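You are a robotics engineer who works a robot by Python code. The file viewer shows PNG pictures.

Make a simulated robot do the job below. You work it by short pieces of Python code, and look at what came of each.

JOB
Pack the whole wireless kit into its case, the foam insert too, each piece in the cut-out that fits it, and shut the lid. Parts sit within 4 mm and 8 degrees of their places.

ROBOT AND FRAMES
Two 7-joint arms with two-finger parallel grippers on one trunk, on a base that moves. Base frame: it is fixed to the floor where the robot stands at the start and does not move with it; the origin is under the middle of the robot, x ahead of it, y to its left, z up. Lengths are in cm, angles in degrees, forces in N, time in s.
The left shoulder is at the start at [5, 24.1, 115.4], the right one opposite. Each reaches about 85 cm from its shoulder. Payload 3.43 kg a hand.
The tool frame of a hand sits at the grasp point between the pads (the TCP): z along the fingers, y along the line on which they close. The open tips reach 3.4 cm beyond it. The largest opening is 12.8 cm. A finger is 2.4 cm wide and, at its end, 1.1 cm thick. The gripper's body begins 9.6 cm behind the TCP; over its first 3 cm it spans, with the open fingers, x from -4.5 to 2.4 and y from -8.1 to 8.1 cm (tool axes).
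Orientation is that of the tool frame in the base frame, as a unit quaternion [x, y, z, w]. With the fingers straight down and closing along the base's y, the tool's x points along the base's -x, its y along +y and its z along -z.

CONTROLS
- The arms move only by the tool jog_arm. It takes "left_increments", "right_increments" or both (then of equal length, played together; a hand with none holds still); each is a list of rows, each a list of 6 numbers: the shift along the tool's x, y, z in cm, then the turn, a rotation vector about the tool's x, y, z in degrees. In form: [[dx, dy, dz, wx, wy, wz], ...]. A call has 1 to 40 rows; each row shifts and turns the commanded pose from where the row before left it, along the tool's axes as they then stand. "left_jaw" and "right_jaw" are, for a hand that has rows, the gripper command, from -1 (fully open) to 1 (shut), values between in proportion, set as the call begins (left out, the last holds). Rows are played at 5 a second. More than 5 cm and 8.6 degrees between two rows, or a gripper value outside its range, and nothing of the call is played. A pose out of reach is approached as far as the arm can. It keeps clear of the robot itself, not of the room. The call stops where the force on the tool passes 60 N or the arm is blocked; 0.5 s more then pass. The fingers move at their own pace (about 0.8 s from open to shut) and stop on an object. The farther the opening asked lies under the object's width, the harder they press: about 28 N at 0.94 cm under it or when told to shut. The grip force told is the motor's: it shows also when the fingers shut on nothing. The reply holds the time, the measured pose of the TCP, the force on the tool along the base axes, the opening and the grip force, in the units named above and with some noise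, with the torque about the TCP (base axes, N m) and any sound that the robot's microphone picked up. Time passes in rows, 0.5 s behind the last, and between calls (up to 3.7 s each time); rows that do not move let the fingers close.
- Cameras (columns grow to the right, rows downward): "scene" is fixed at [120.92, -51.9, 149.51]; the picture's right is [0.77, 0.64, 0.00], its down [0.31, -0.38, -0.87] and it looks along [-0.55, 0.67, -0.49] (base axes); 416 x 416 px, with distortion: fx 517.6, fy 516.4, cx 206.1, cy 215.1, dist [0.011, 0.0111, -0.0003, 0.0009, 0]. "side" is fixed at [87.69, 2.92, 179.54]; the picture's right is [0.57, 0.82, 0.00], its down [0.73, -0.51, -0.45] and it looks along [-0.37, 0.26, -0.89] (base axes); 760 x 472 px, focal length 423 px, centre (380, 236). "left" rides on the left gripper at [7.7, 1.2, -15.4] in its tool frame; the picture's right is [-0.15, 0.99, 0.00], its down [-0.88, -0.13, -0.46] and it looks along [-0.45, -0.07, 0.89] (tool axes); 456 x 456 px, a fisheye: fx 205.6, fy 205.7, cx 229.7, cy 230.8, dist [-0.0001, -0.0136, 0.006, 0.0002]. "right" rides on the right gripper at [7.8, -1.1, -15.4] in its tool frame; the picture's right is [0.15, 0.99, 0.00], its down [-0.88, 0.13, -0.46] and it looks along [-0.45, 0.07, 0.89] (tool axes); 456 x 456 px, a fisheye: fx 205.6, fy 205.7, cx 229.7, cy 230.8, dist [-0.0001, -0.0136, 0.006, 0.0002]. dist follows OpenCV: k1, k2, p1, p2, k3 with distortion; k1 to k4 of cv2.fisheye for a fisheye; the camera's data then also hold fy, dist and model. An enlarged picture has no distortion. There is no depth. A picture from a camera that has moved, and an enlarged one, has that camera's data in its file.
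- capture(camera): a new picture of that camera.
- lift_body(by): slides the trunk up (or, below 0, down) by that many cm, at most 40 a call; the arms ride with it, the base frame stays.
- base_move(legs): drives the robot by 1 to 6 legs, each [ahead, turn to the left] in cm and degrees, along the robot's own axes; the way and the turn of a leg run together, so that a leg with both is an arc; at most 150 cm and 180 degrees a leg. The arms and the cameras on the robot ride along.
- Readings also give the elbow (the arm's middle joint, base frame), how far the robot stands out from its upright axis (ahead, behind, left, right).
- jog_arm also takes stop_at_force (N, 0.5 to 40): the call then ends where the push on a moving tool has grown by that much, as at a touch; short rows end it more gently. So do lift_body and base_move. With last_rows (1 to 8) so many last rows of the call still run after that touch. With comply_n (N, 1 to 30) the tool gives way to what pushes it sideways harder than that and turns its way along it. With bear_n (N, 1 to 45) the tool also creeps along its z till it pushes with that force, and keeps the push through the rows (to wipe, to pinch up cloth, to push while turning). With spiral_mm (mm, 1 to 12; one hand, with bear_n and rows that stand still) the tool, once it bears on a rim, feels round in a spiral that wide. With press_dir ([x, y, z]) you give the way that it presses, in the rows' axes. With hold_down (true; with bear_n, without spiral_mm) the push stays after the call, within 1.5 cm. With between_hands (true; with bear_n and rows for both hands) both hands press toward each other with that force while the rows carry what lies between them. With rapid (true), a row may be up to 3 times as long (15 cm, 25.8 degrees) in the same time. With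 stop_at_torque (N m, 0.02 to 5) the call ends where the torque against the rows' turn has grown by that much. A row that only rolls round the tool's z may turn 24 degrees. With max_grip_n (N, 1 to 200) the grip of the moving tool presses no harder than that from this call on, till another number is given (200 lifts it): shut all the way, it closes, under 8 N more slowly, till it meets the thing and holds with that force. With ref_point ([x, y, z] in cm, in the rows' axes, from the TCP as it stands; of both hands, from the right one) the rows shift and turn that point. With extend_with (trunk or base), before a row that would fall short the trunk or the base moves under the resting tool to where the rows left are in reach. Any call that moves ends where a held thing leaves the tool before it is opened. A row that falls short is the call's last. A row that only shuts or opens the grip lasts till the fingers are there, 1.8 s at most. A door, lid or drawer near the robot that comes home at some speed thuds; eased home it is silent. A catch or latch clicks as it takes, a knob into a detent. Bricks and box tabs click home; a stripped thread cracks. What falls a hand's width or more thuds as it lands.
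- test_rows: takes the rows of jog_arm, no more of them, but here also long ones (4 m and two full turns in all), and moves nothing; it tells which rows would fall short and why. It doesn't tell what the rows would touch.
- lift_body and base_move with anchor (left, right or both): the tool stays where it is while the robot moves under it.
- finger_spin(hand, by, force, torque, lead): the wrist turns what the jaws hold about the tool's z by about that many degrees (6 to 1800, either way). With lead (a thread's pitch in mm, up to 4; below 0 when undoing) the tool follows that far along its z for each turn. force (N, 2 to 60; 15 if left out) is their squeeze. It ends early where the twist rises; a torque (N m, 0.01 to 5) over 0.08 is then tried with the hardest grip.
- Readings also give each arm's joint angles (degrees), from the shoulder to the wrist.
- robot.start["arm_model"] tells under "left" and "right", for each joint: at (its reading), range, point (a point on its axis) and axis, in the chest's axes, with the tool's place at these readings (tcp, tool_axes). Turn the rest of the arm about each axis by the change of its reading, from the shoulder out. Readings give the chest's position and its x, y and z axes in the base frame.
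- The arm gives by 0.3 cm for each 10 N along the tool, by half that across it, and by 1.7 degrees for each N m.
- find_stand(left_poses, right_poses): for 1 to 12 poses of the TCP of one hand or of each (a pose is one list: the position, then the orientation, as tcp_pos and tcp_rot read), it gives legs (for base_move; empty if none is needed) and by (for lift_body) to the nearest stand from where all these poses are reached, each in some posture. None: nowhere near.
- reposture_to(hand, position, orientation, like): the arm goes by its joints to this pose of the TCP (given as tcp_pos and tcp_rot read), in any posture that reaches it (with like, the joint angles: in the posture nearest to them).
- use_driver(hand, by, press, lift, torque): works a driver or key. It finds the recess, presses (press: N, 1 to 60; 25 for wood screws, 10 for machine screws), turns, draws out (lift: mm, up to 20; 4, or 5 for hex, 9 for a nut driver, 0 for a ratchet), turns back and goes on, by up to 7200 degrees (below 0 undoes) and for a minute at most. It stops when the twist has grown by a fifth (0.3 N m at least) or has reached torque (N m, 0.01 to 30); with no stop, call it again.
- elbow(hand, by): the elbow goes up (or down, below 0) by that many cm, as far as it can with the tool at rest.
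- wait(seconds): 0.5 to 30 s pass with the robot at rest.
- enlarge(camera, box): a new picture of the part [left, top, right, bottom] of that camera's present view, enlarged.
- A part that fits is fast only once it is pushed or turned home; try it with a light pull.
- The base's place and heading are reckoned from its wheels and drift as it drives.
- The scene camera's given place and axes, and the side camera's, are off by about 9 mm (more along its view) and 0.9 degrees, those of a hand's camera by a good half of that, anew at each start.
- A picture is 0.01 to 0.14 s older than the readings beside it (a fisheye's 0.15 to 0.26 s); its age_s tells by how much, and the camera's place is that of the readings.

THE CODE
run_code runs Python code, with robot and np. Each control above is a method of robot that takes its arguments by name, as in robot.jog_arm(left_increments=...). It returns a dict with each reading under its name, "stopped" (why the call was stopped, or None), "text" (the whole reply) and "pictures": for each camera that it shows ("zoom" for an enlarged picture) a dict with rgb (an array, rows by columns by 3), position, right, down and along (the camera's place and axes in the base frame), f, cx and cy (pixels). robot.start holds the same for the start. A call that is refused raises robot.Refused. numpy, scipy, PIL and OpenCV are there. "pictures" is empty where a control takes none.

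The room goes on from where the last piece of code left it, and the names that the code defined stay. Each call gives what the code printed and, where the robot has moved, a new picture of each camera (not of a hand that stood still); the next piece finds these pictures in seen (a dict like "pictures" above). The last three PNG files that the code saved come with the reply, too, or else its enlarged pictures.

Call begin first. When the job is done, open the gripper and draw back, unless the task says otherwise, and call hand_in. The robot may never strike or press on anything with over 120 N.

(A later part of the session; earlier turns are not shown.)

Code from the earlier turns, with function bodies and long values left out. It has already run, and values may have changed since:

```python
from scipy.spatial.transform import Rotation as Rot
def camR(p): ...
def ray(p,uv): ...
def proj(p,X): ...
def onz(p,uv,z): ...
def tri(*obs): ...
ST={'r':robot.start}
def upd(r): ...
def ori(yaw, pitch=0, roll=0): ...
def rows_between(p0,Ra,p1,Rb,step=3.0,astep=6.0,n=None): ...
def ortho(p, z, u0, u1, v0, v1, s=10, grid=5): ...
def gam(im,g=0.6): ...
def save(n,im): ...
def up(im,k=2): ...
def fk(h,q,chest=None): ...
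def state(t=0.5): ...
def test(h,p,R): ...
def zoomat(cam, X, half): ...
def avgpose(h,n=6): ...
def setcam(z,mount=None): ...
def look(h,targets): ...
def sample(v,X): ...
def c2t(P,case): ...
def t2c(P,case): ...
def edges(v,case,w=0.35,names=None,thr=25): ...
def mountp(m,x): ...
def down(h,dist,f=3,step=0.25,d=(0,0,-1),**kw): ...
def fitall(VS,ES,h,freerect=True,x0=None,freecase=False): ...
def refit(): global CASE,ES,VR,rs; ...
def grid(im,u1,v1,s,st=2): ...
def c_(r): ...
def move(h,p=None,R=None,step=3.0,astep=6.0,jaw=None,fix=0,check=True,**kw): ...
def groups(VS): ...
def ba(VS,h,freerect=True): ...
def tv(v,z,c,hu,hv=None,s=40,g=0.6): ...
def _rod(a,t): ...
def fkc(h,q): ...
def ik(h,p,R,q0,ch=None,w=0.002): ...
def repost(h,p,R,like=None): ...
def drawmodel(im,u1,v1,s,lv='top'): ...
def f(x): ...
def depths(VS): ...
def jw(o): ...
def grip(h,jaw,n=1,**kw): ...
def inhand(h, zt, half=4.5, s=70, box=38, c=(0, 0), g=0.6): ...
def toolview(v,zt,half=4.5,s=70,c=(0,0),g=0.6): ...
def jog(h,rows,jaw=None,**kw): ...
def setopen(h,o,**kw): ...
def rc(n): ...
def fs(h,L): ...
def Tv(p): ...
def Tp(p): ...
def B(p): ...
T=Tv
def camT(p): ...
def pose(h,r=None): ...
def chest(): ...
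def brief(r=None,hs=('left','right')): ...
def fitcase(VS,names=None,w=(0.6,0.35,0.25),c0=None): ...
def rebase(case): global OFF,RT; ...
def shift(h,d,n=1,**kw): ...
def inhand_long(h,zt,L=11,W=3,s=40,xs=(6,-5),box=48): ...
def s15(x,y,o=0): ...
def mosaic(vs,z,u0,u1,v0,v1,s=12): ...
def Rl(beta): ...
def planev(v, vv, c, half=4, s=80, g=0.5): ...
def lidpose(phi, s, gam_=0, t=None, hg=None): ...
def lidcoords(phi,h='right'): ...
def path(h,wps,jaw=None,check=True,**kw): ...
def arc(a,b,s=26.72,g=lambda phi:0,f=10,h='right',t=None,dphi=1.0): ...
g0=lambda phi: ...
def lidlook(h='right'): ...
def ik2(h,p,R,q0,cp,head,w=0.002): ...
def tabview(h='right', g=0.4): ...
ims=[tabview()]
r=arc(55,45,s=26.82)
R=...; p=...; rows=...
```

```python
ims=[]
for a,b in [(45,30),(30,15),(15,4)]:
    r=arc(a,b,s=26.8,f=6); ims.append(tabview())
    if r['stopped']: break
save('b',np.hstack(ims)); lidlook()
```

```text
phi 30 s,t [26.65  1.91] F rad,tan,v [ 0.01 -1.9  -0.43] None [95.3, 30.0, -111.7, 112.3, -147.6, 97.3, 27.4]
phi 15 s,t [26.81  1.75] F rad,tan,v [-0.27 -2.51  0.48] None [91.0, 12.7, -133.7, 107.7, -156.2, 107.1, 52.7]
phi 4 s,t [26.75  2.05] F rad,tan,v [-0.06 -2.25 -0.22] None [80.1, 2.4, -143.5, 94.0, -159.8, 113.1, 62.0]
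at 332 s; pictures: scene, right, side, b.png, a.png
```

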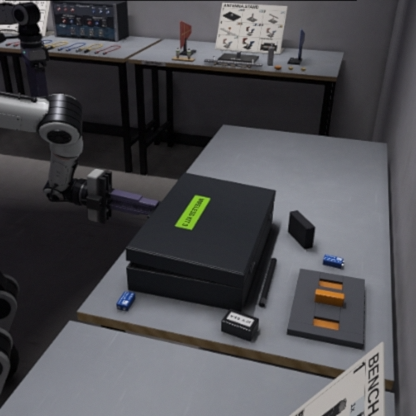

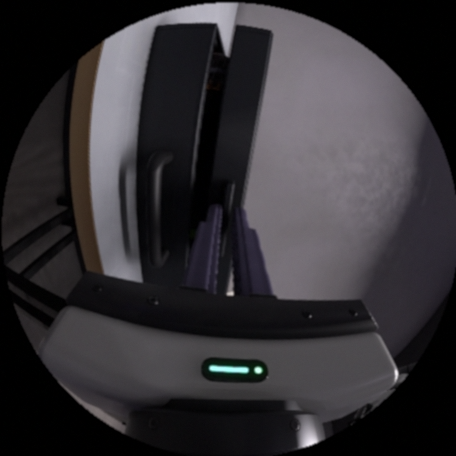

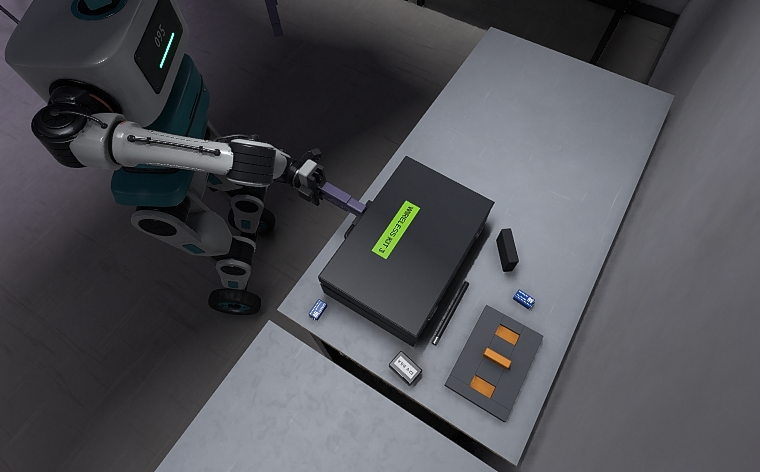

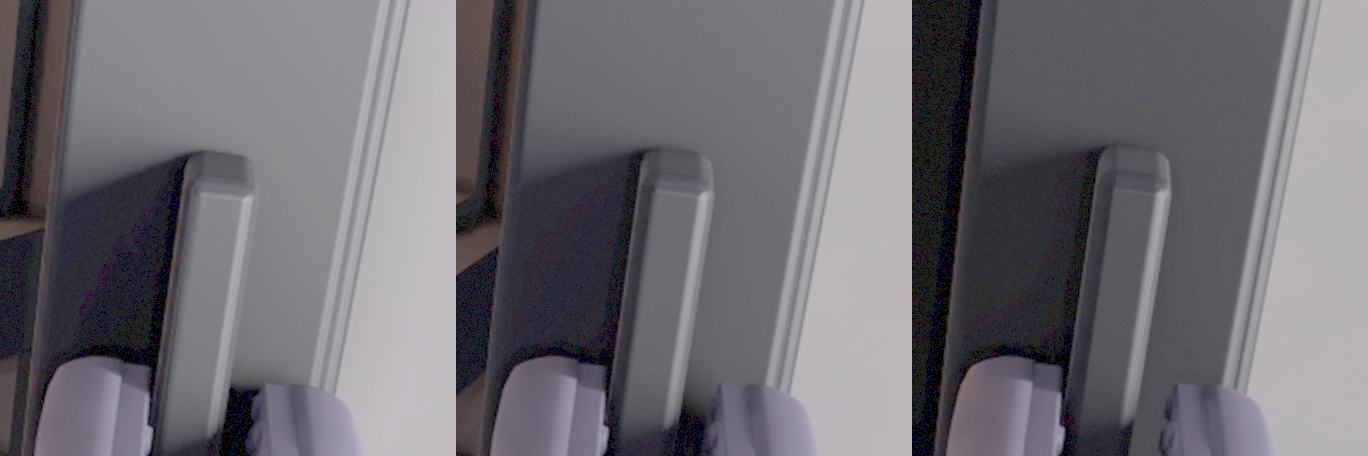

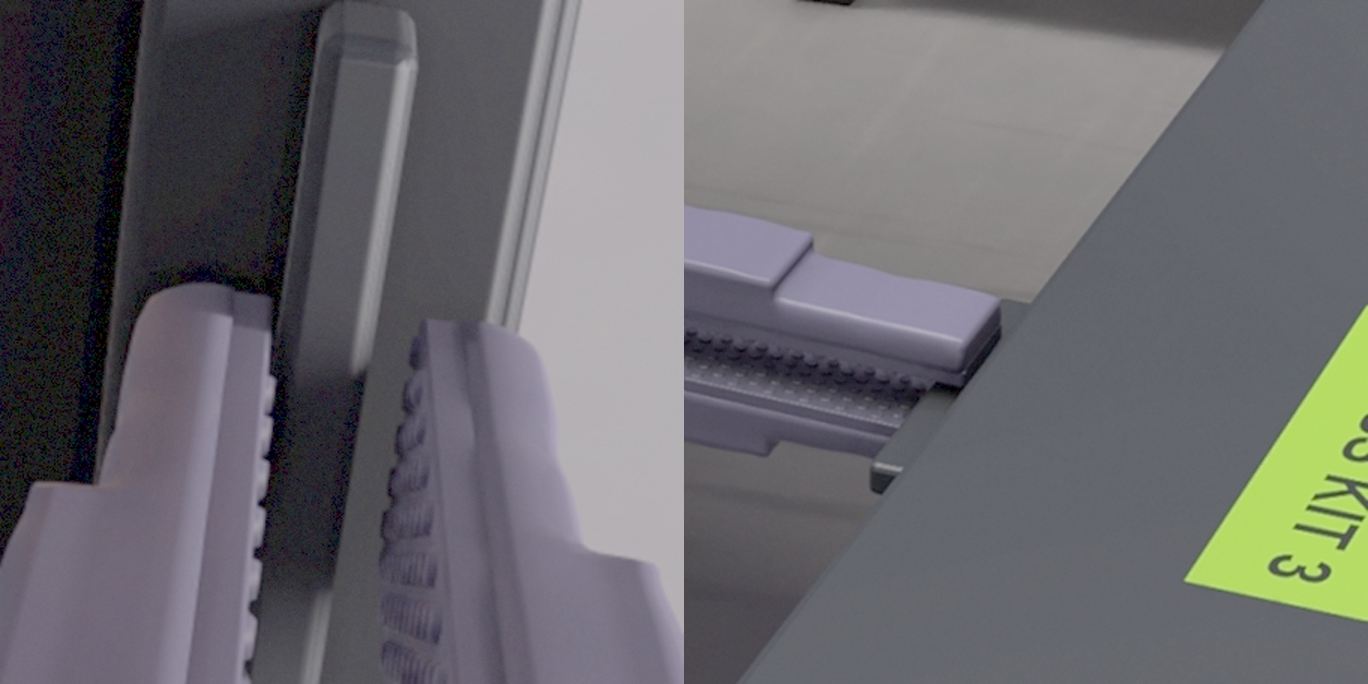

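```python
g1=lambda phi:4-phi
for a,b in [(4,1.5),(1.5,0.6),(0.6,0.0)]:
    r=arc(a,b,s=26.85,g=g1,f=4,dphi=0.3)
    if r['stopped']: break
setopen('right',2.2)
lidlook(); QCL=list(ST['r']['right_joint angles']); PCL=pose('right')
move('right',pose('right')[0]+[-1.5,0,0.1],step=0.7); brief(hs='right')
```

```text
phi 1.5 s,t [26.97  1.98] F rad,tan,v [ 0.27 -2.07  0.12] None [77.9, 1.7, -144.2, 91.6, -160.5, 112.9, 62.7]
phi 0.6 s,t [26.69  1.93] F rad,tan,v [ 0.24 -1.12 -0.3 ] None [77.2, 1.4, -144.4, 90.4, -160.7, 112.5, 62.8]
phi 0.0 s,t [26.77  1.9 ] F rad,tan,v [0.48 0.36 0.07] None [77.1, 1.5, -144.4, 90.6, -160.6, 112.5, 62.9]
ask 2.2 open 2.24 g 0.1 F [-0.17  0.09 -0.08] p [45.31  9.09 86.48]
right p [43.84  9.18 86.57] z [ 1.    0.   -0.07] y [ 0.07 -0.    1.  ] F [-0.63  0.06 -0.2 ] open 2.24 g 0.0 q [77.2, -0.3, -144.9, 92.1, -158.6, 114.5, 64.3] elb [ 32.53  -3.82 112.39]
t 339.8 stopped None chest [ -8.79  -0.86 121.  ] head 29.51
at 340 s; pictures: scene, right, side, a.png
```

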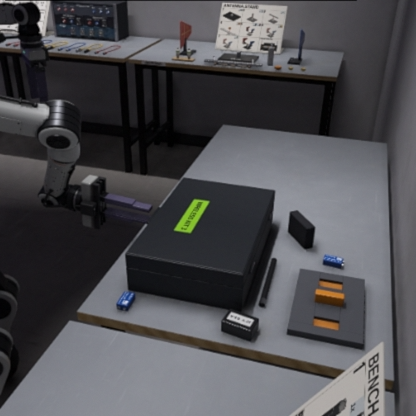

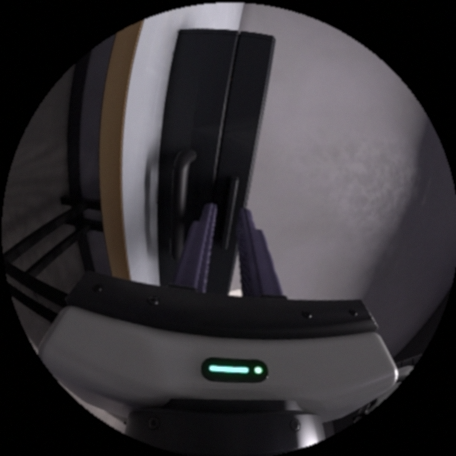

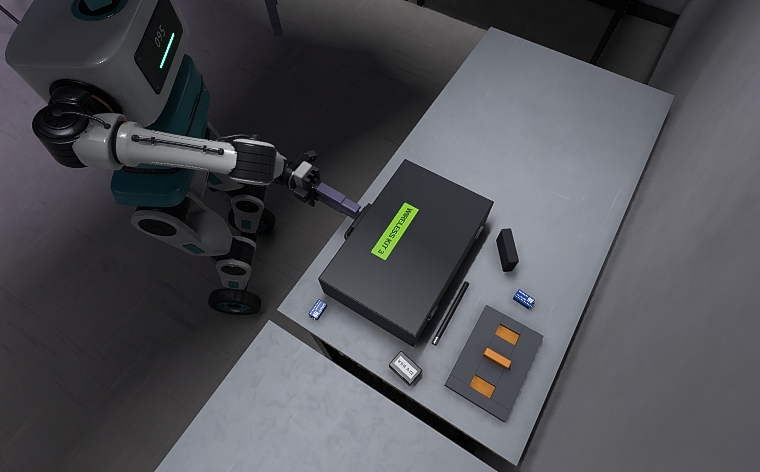

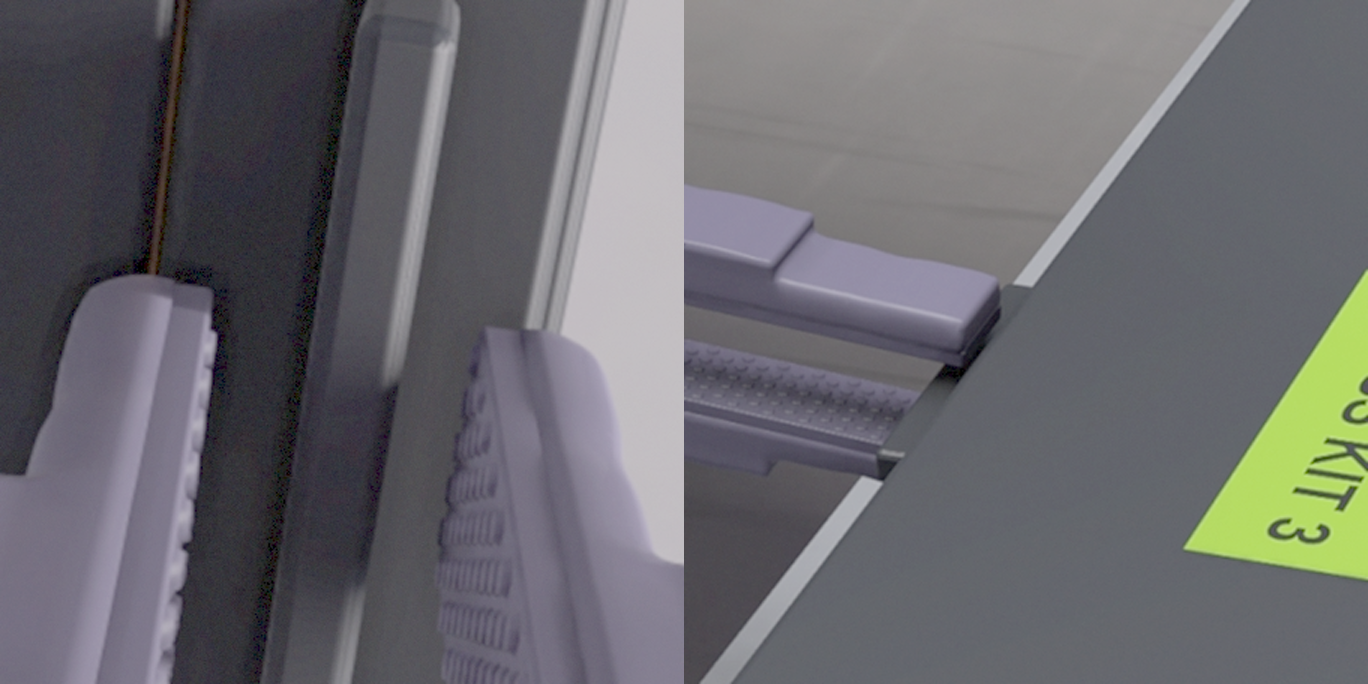

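```python
r=upd(robot.base_move(legs=[[-3,0]])); brief(hs='right')
r=path('right',[([42,8,92],Rl(75)),([44,7,98],Rl(50)),([46,4,102],Rl(25)),([42,0,104],Rl(0))]); print(r['stopped']); brief(hs='right')
move('right',[34,-10,104],ori(-45)); brief()
```

```text
right p [41.21  7.64 86.58] z [ 1.    0.   -0.08] y [0.08 0.   1.  ] F [-0.2  -0.46  0.  ] open 2.24 g 0.1 q [77.1, -0.2, -144.9, 92.1, -158.6, 114.5, 64.4] elb [ 30.22  -5.19 112.34]
t 341.0 stopped None chest [-11.37  -2.43 120.97] head 29.51
None
right p [ 41.73  -0.04 103.91] z [ 0.  0. -1.] y [1.   0.01 0.  ] F [-0.44 -0.25  0.1 ] open 2.24 g 0.0 q [113.0, 46.5, -108.9, 98.3, -75.0, 86.0, -12.1] elb [ 33.67 -28.76 129.07]
t 345.1 stopped None chest [-11.39  -2.4  120.72] head 29.51
left p [ -6.98  44.08 101.94] z [ 0. -0. -1.] y [-0.7   0.71 -0.  ] F [ 0.84 -0.58  0.2 ] open 12.8 g 0.1 q [84.2, 99.1, -74.2, 136.3, 98.2, -96.1, 52.9] elb [-36.9   46.47 121.85]
right p [ 34.13  -9.9  104.07] z [-0.  0. -1.] y [0.71 0.71 0.  ] F [-0.21 -0.23  0.4 ] open 2.24 g 0.1 q [116.3, 68.8, -106.4, 124.4, -77.6, 91.4, -51.1] elb [ 28.91 -39.82 126.62]
t 347.1 stopped None chest [-11.38  -2.48 121.03] head 29.51
at 347 s; pictures: scene, right, left, side
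```

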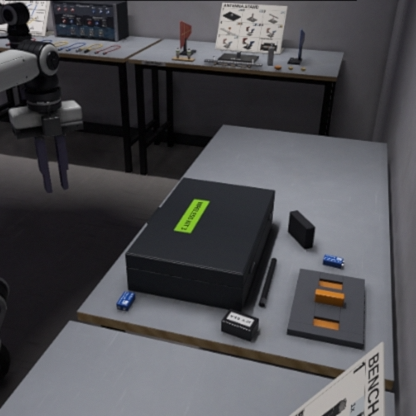

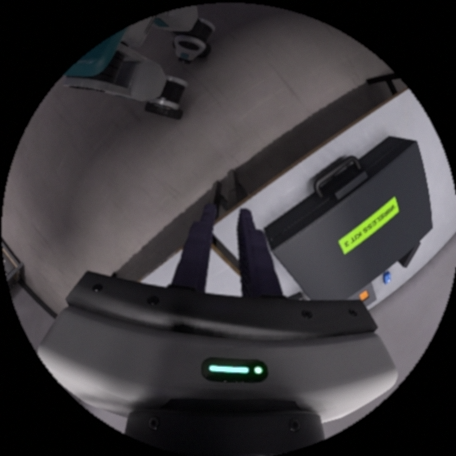

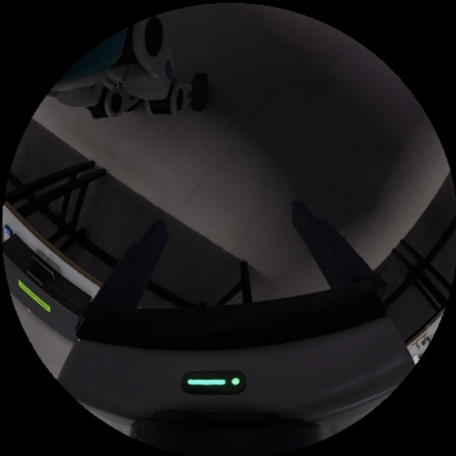

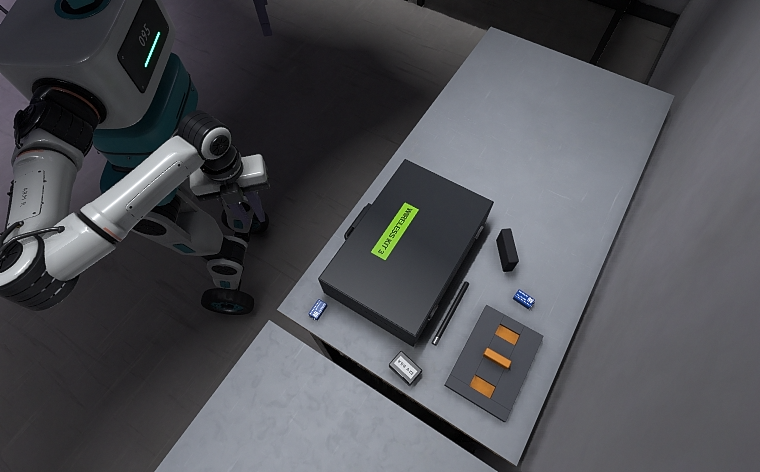

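```python
r=upd(robot.base_move(legs=[[39,0],[0,4]])); brief()
move('right',[88,2,100],ori(0,5),jaw=-1); brief(hs='right')
K1=look('right',[([79,0,78.6],50),([93,-5,79.5],45),([93,6,79.5],45),([84,24,82],36),([93,18,79],24),([76,-16,80],26)])
save('a',grid(gam(mosaic(K1,79.3,70,104,-22,32,s=24),0.6),104,32,24,2))
```

```text
left p [ 23.41  63.52 101.98] z [ 0. -0. -1.] y [-0.75  0.66 -0.  ] F [ 0.19 -1.07 -0.2 ] open 12.8 g 0.0 q [84.2, 99.1, -74.2, 136.3, 98.1, -96.1, 52.9] elb [ -6.53  63.5  122.14]
right p [ 68.34  12.7  104.03] z [-0.01 -0.   -1.  ] y [ 0.65  0.76 -0.  ] F [ 0.08  0.18 -0.7 ] open 2.24 g 0.0 q [116.2, 68.5, -106.5, 124.2, -77.5, 91.4, -50.9] elb [ 65.51 -17.15 126.42]
t 350.2 stopped None chest [ 22.36  16.71 121.1 ] head 33.61
right p [ 87.98   1.91 100.08] z [ 0.09  0.   -1.  ] y [0. 1. 0.] F [ 0.81 -0.14 -0.5 ] open 12.8 g 0.1 q [107.5, 74.0, -108.0, 89.5, -88.8, 85.5, -131.3] elb [ 64.33 -19.3  123.84]
t 352.5 stopped None chest [ 22.35  16.67 121.37] head 33.61
at 353 s; pictures: scene, right, left, side, a.png
```

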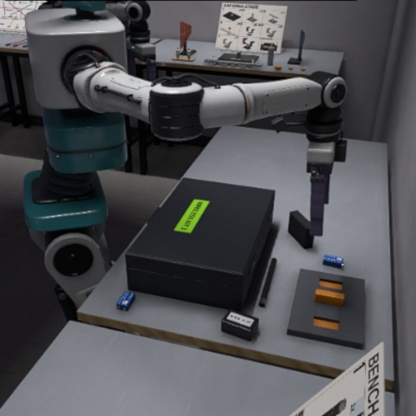

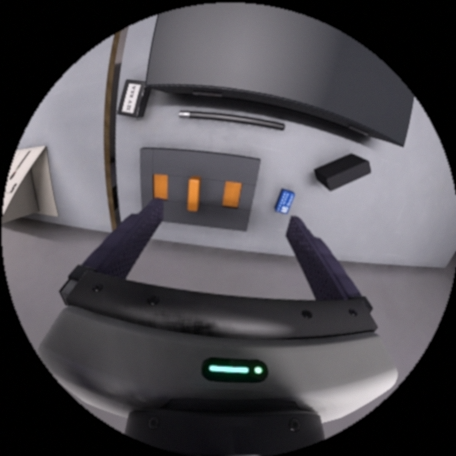

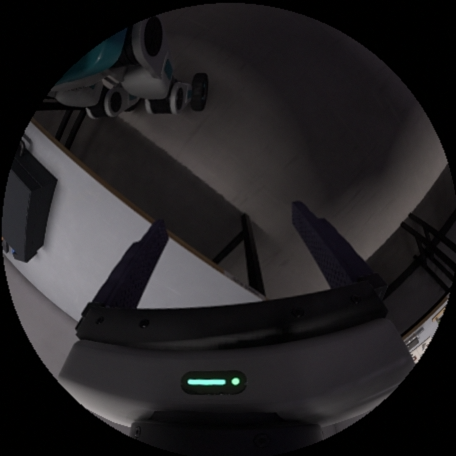

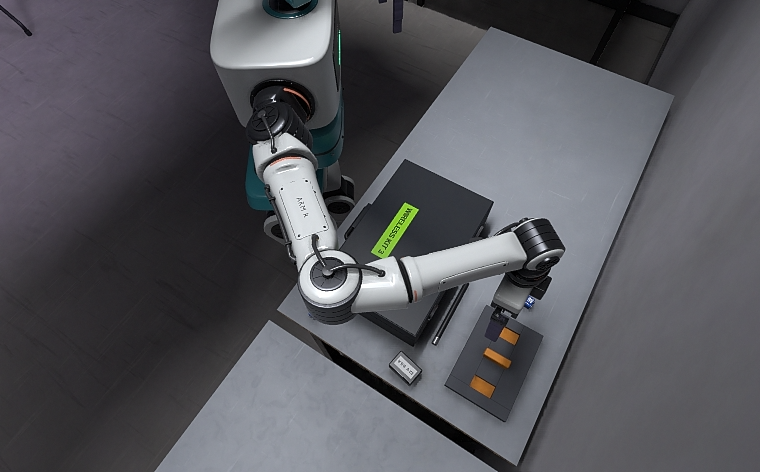

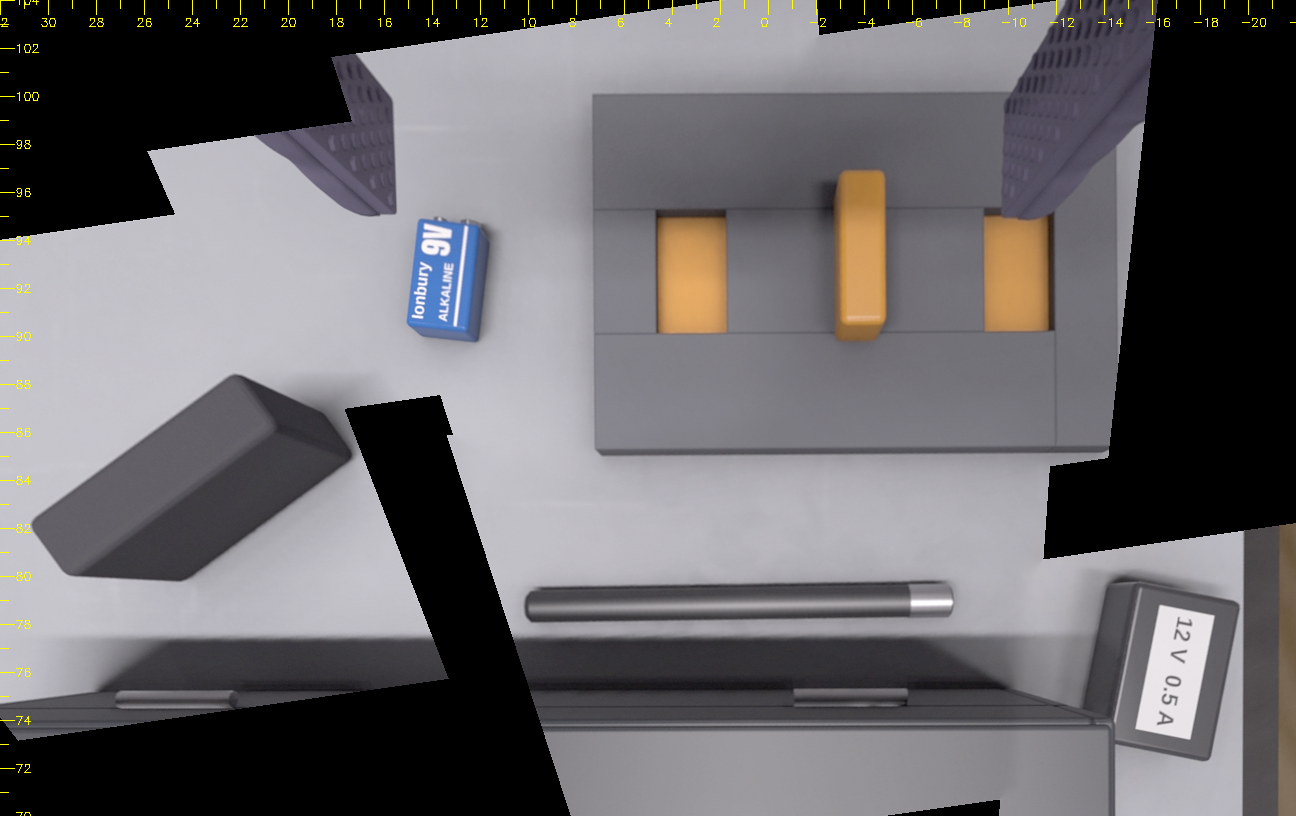

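```python
move('right',[80,1.2,96],ori(-89.2),jaw=jw(5)); move('right',[79.3,1.2,93],ori(-89.2)); brief(hs='right')
K2=look('right',[([79,6,78.6],42),([79,-4,78.6],42)])
save('a',grid(gam(mosaic(K2,78.66,74,83,-10,12,s=55),0.6),83,12,55,1))
for p,y in [([78.9,1.2,81.6],-89),([49.5,45,81.6],-90),([56,37,83],-180),([56,37,83],0),([56,48,82],0),([69,44,84],0),([92.7,-3.6,83.5],0),([92.3,13.3,81.8],-8),([83.5,23,85.5],-54),([76,-16,83],-101)]:
    q0=list(ST['r']['right_joint angles']); q0[6]=-100-y; print(p,y,[np.round(x,1) for x in ik('right',p,ori(y),q0)[:3]])
```

```text
right p [79.23  1.01 93.06] z [ 0.  0. -1.] y [1.   0.03 0.  ] F [-0.11 -0.5   0.2 ] open 4.95 g 0.0 q [97.4, 83.2, -106.7, 106.6, -91.7, 80.7, -34.1] elb [ 61.8  -22.8  121.55]
t 356.9 stopped None chest [ 22.35  16.65 121.38] head 33.61
[78.9, 1.2, 81.6] -89 [array([  84.7,   76.5, -114.1,  100. ,  -96.9,   61.5,  -31.7]), np.float64(0.0), array([ 63.8, -20.4, 119.7])]
[49.5, 45, 81.6] -90 [array([  75.9,   -3.5, -104. ,   79.9, -102. ,   75. ,   30.6]), np.float64(0.0), array([ 62.5,  19.2, 113.4])]
[56, 37, 83] -180 [array([  78.6,   15.2, -103.9,   96.8, -103.4,   74.9,  118.6]), np.float64(0.0), array([ 68.1,  10.7, 114.9])]
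[56, 37, 83] 0 [array([  78.6,   15.2, -103.9,   96.8, -103.4,   74.9,  -61.4]), np.float64(0.0), array([ 68.1,  10.7, 114.9])]
[56, 48, 82] 0 [array([  77.5,   -5. , -103.6,   65.1,  -96.3,   73.6,  -73.7]), np.float64(0.0), array([ 62.2,  19.9, 114.3])]
[69, 44, 84] 0 [array([  80.8,    6.1, -102.4,   59.2,  -91.2,   73.9,  -91.9]), np.float64(0.0), array([ 66.1,  15.3, 116. ])]
[92.7, -3.6, 83.5] 0 [array([  80.3,   64.6, -104.9,   60.2,  -81.5,   67.4, -151.8]), np.float64(0.0), array([ 67.2, -15. , 118.3])]
[92.3, 13.3, 81.8] -8 [array([  78.2,   43.4, -102. ,   52.3,  -84.4,   68.8, -129.5]), np.float64(0.0), array([ 70.3,  -4.2, 116.1])]
[83.5, 23, 85.5] -54 [array([  84.3,   40.8, -104. ,   74.2,  -89.3,   71.8,  -58.5]), np.float64(0.0), array([ 70.8,  -2.6, 118.4])]
[76, -16, 83] -101 [array([  89.7,  102.8, -117.4,  100.9,  -95.6,   62.8,  -45.8]), np.float64(0.0), array([ 52.7, -28.9, 120.5])]
at 357 s; pictures: scene, right, side, a.png
```

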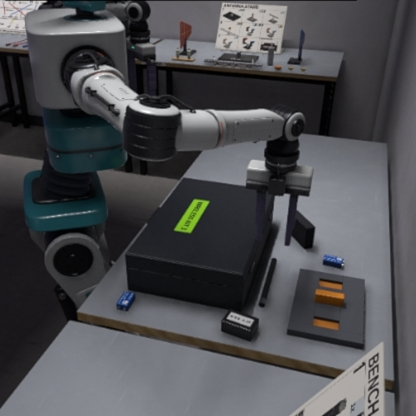

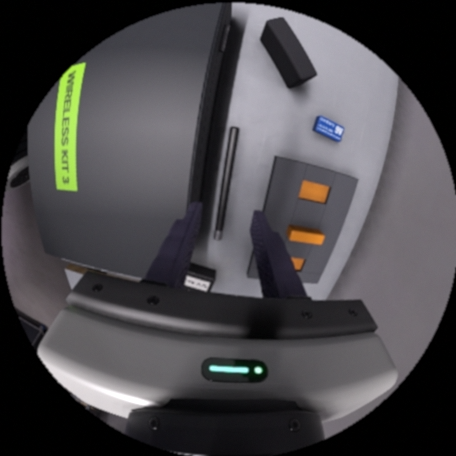

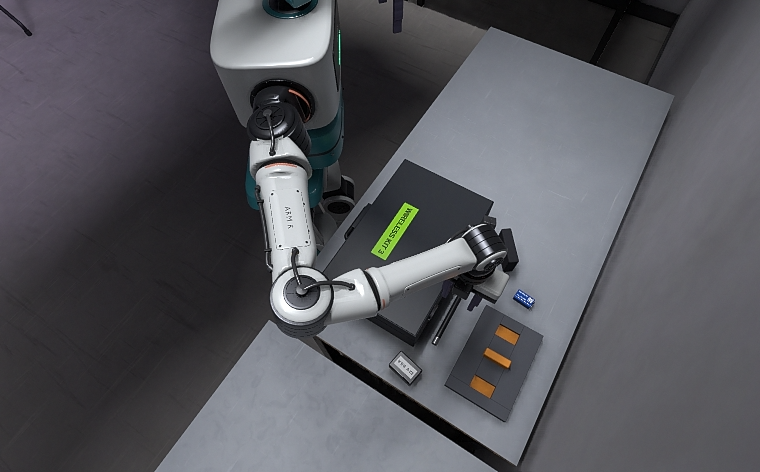

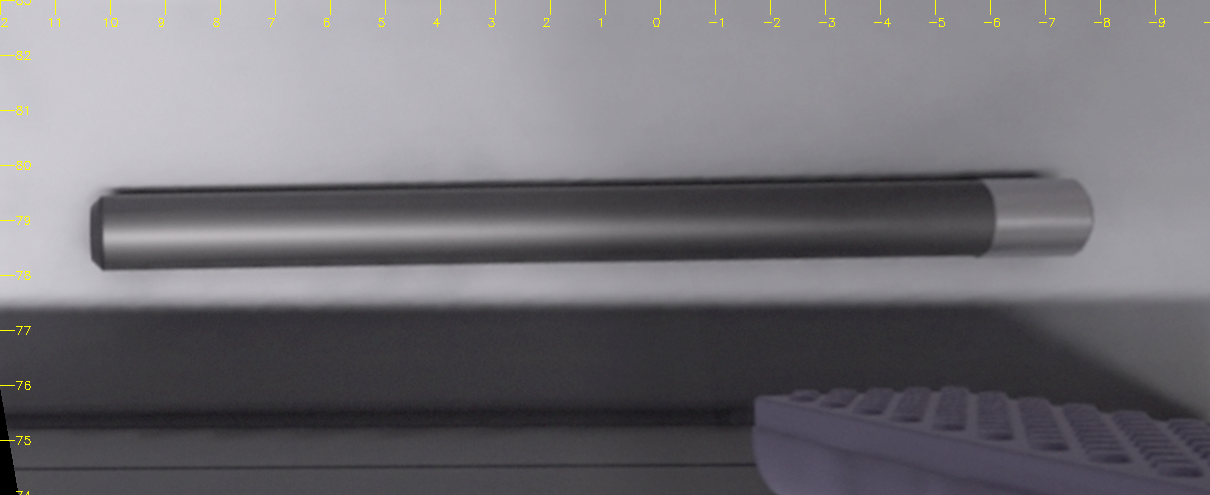

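```python
Ra=ori(-89)
move('right',[78.93,1.4,93],Ra,jaw=jw(2.3),fix=1); 
move('right',[78.93,1.4,82.3],Ra,step=1,fix=1,stop_at_force=5)
r=down('right',1.4,f=3,step=0.15); print(pose('right')[0]); shift('right',[0,0,0.12])
for o in (1.7,1.35,0.9): setopen('right',o)
move('right',pose('right')[0]+[0,0,2],step=0.7); move('right',[79.3,1.4,96],step=1.5); brief(hs='right')
im,vs=inhand_long('right',2.9); save('a',im)
move('right',[66,24,97],ori(-90),step=2); move('right',[51,45,95],ori(-90),step=2); move('right',[50,45,83],ori(-90),step=1.5); brief(hs='right')
```

```text
[78.95  1.54 81.41]
ask 1.7 open 1.66 g 0.0 F [0.13 0.07 0.11] p [79.05  1.54 81.59]
ask 1.35 open 1.39 g 0.3 F [-0.37  0.07 -0.2 ] p [79.05  1.54 81.59]
ask 0.9 open 1.32 g 12.1 F [-0.05 -0.06  0.13] p [79.05  1.54 81.59]
right p [79.15  1.6  96.01] z [-0.  0. -1.] y [ 1.    0.02 -0.  ] F [-0.42 -0.47 -0.9 ] open 1.32 g 11.6 q [95.0, 83.2, -98.6, 107.4, -90.4, 86.3, -33.0] elb [ 61.53 -22.84 121.38]
t 372.7 stopped None chest [ 22.34  16.67 121.37] head 33.61
right p [49.8  44.84 83.01] z [ 0. -0. -1.] y [ 1. -0.  0.] F [-1.16 -0.15  0.3 ] open 1.32 g 11.8 q [79.8, -3.6, -106.1, 81.2, -98.0, 73.6, 31.3] elb [ 62.88  19.41 115.85]
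t 381.2 stopped None chest [ 22.33  16.7  121.51] head 33.61
at 381 s; pictures: scene, right, side, a.png
```

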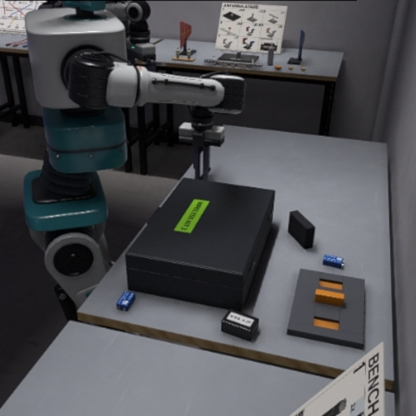

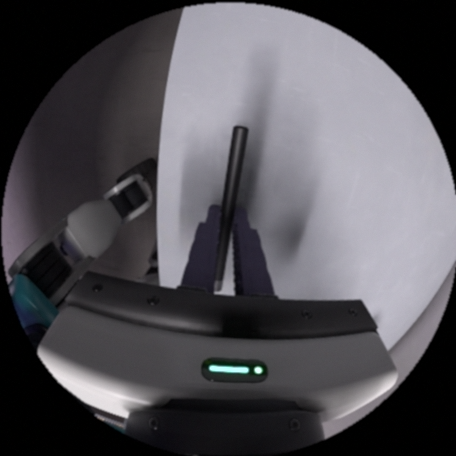

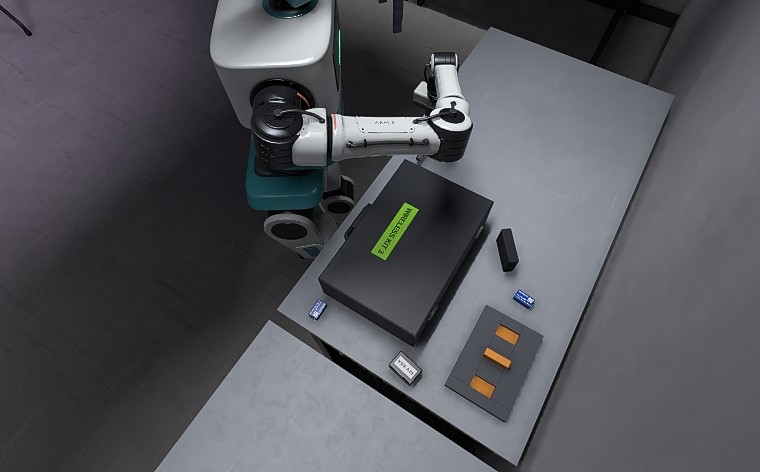

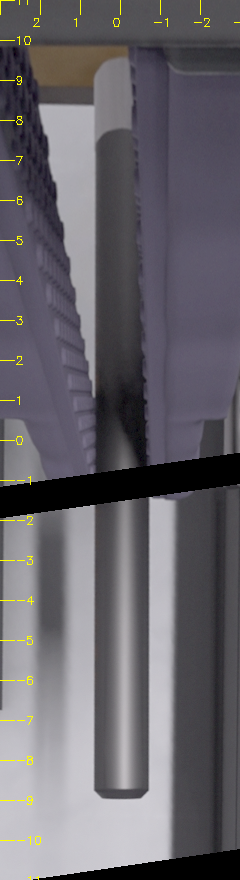

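```python
shift('right',[0.8,0,0])
r=down('right',2,f=2.5,step=0.15); print(pose('right')[0],r['stopped'] is not None)
setopen('right',1.75); state(1.0); move('right',pose('right')[0]+[0,0,2],step=0.6); move('right',pose('right')[0]+[0,0,8],step=2)
a=look('right',[([50.6,48,78.6],50)])[0]; state(2); b=look('right',[([50.6,48,78.6],50)])[0]
save('b',np.hstack([tv(x,78.66,(50.6,48),7,s=35) for x in (a,b)]))
move('right',[62,36,98],ori(-70),jaw=jw(7)); move('right',[84.5,21,97],ori(-54)); brief(hs='right')
K3=look('right',[([83.3,23,84.2],52)])
save('a',tv(K3[0],84.25,(83.3,23),7,s=55))
```

```text
[50.61 45.17 81.47] True
ask 1.75 open 1.71 g 0.0 F [ 0.19  0.01 -0.01] p [50.66 44.99 81.39]
right p [84.45 20.82 97.16] z [-0.  0. -1.] y [0.81 0.58 0.  ] F [ 0.15 -0.4   0.2 ] open 6.94 g 0.1 q [93.5, 47.1, -96.9, 79.6, -86.7, 86.1, -59.6] elb [ 70.47  -5.79 122.44]
t 396.7 stopped None chest [ 22.34  16.7  121.52] head 33.61
at 397 s; pictures: scene, right, side, b.png, a.png
```

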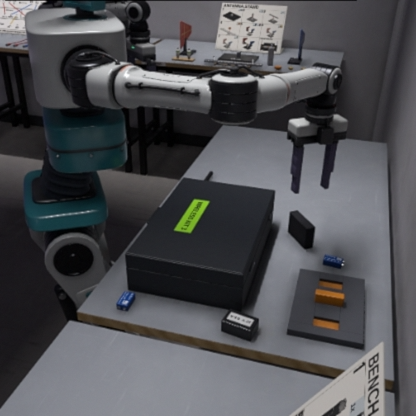

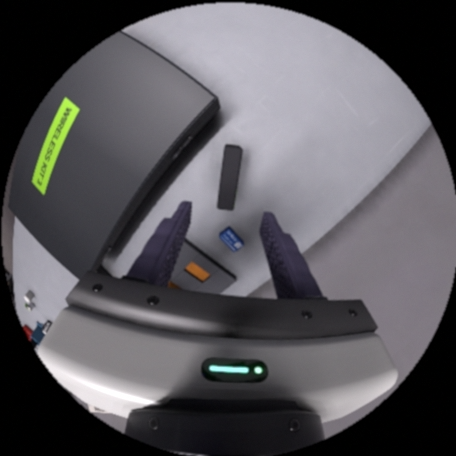

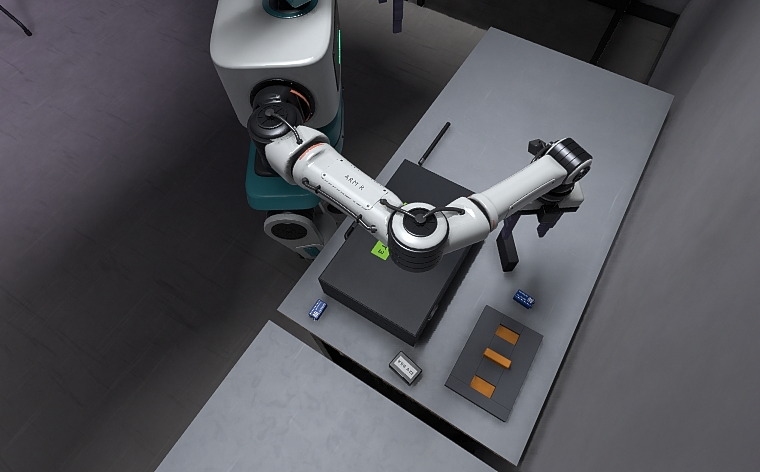

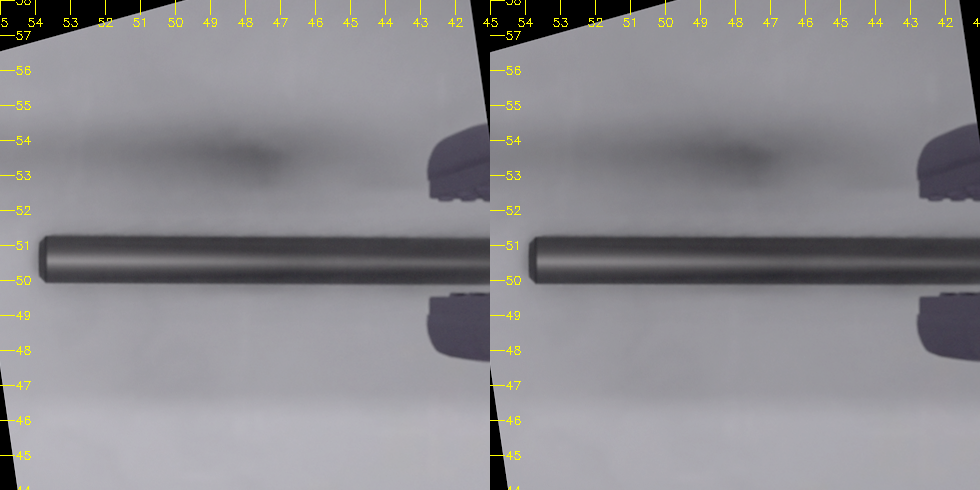

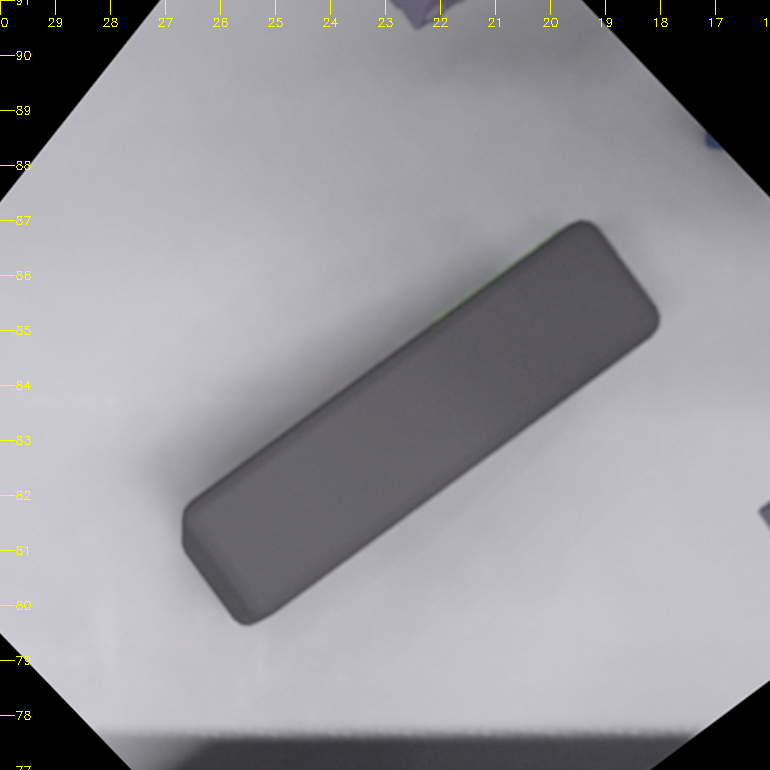

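```python
Rb=ori(-54)
move('right',[83.42,22.35,91],Rb,jaw=jw(5)); move('right',[83.42,22.35,85.5],Rb,step=1.2,fix=1,stop_at_force=5); brief(hs='right')
for o in (3.6,2.9,2.5,2.0): setopen('right',o)
move('right',pose('right')[0]+[0,0,2],step=0.6); move('right',[83.6,22,99],step=2); brief(hs='right')
im,v=inhand('right',1.25,6,s=60,box=62); save('a',im)
move('right',[72,0,99.5],ori(-20),step=2); move('right',[62,-15.7,99],ori(0),step=2); brief(hs='right')
move('right',[62,-15.7,87],ori(0),step=1.5,stop_at_force=5); brief(hs='right')
```

```text
right p [83.46 22.18 85.62] z [ 0.  0. -1.] y [0.81 0.59 0.  ] F [-0.57 -0.3  -1.7 ] open 4.97 g 0.1 q [81.6, 42.9, -99.5, 76.0, -92.4, 73.7, -58.4] elb [ 70.56  -3.66 117.58]
t 401.4 stopped None chest [ 22.34  16.7  121.52] head 33.61
ask 3.6 open 3.56 g 0.0 F [-0.03 -0.16  0.08] p [83.45 22.19 85.63]
ask 2.9 open 2.84 g 0.1 F [ 0.33 -0.02 -0.22] p [83.44 22.24 85.63]
ask 2.5 open 2.59 g 3.2 F [0.   0.3  0.23] p [83.45 22.23 85.64]
ask 2.0 open 2.53 g 15.7 F [ 0.05  0.16 -0.07] p [83.45 22.23 85.64]
right p [83.45 21.98 99.08] z [ 0.  0. -1.] y [0.81 0.59 0.  ] F [ 0.38 -0.38 -0.1 ] open 2.53 g 15.2 q [94.3, 46.1, -94.5, 80.8, -86.8, 89.0, -57.7] elb [ 70.36  -5.26 123.34]
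t 408.1 stopped None chest [ 22.33  16.7  121.53] head 33.61
right p [ 62.09 -15.66  98.83] z [ 0.   -0.01 -1.  ] y [-0.01  1.   -0.01] F [ 1.32  0.51 -1.2 ] open 2.53 g 15.5 q [96.2, 133.7, -90.1, 135.5, -90.2, 96.1, -144.7] elb [ 36.5  -31.35 119.49]
t 414.1 stopped None chest [ 22.33  16.75 121.61] head 33.61
right p [ 62.01 -15.45  86.98] z [ 0.    0.01 -1.  ] y [-0.    1.    0.01] F [-0.2  -0.46 -1.2 ] open 2.53 g 15.2 q [97.3, 132.2, -118.1, 130.9, -108.6, 76.3, -144.2] elb [ 37.21 -31.19 118.58]
t 419.2 stopped None chest [ 22.34  16.75 121.82] head 33.61
at 419 s; pictures: scene, right, side, a.png
```

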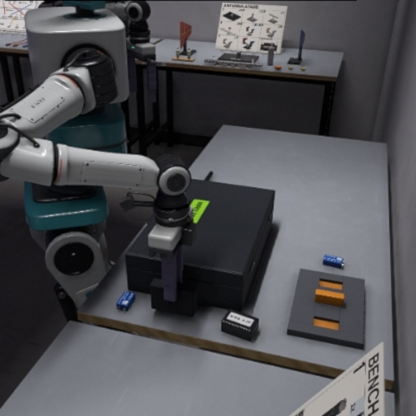

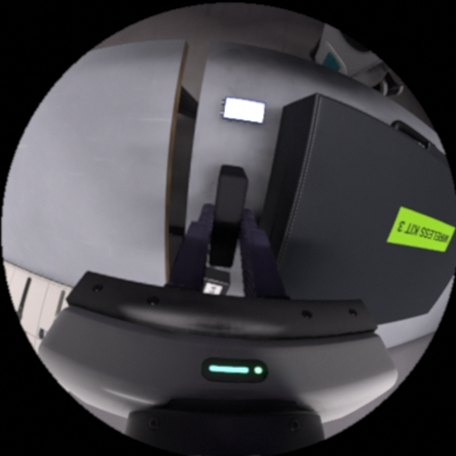

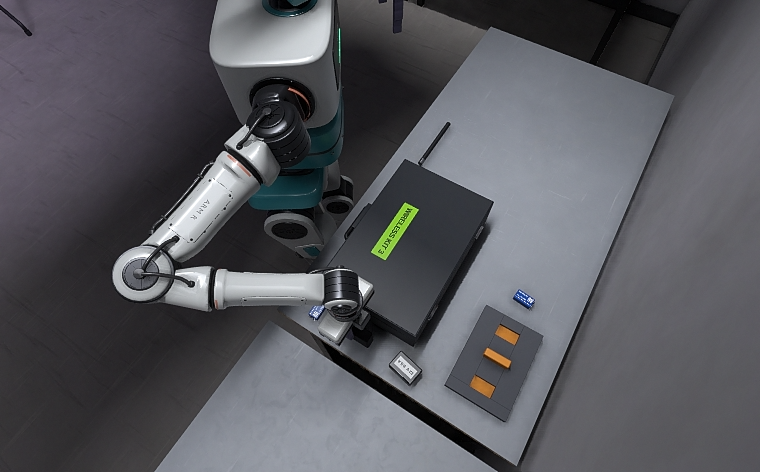

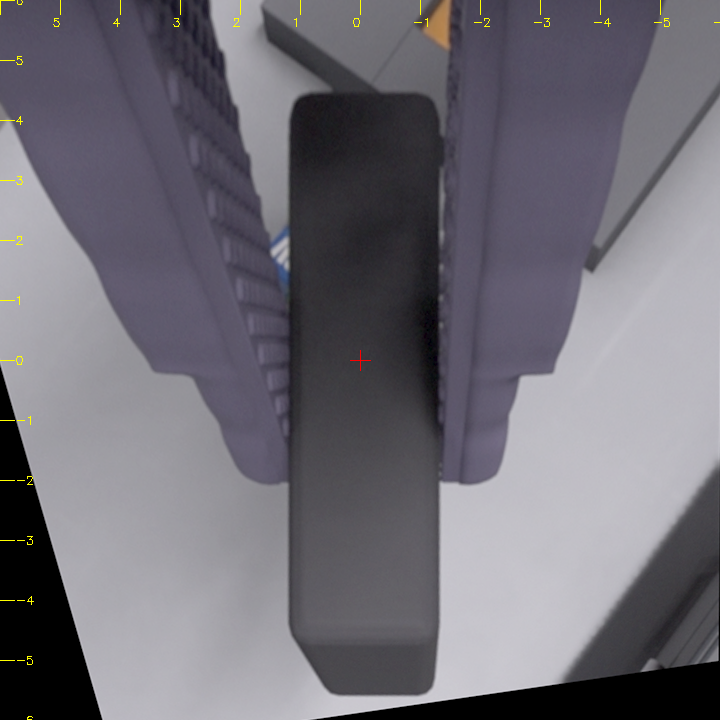

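```python
r=down('right',2,f=2.5,step=0.15); print(pose('right')[0],r['stopped'] is not None)
setopen('right',3.4); move('right',pose('right')[0]+[0,0,3],step=1); move('right',[63,-15.5,97],step=2,jaw=jw(8.6))
move('right',[76,-18,96],ori(-101)); brief(hs='right')
K4=look('right',[([76,-16,81],36)])
save('a',tv(K4[0],81.05,(76,-16),6,s=65))
```

```text
[ 61.95 -15.51  85.66] True
ask 3.4 open 3.45 g 0.2 F [-0.06 -0.03  0.06] p [ 61.95 -15.51  85.66]
right p [ 76.01 -17.98  96.15] z [-0.  0. -1.] y [ 0.98 -0.2  -0.  ] F [-0.04 -1.08  0.5 ] open 8.57 g 0.1 q [102.8, 111.8, -101.5, 105.3, -94.2, 91.7, -51.0] elb [ 48.55 -30.36 119.2 ]
t 429.6 stopped None chest [ 22.45  16.87 121.65] head 33.61
at 430 s; pictures: scene, right, side, a.png
```

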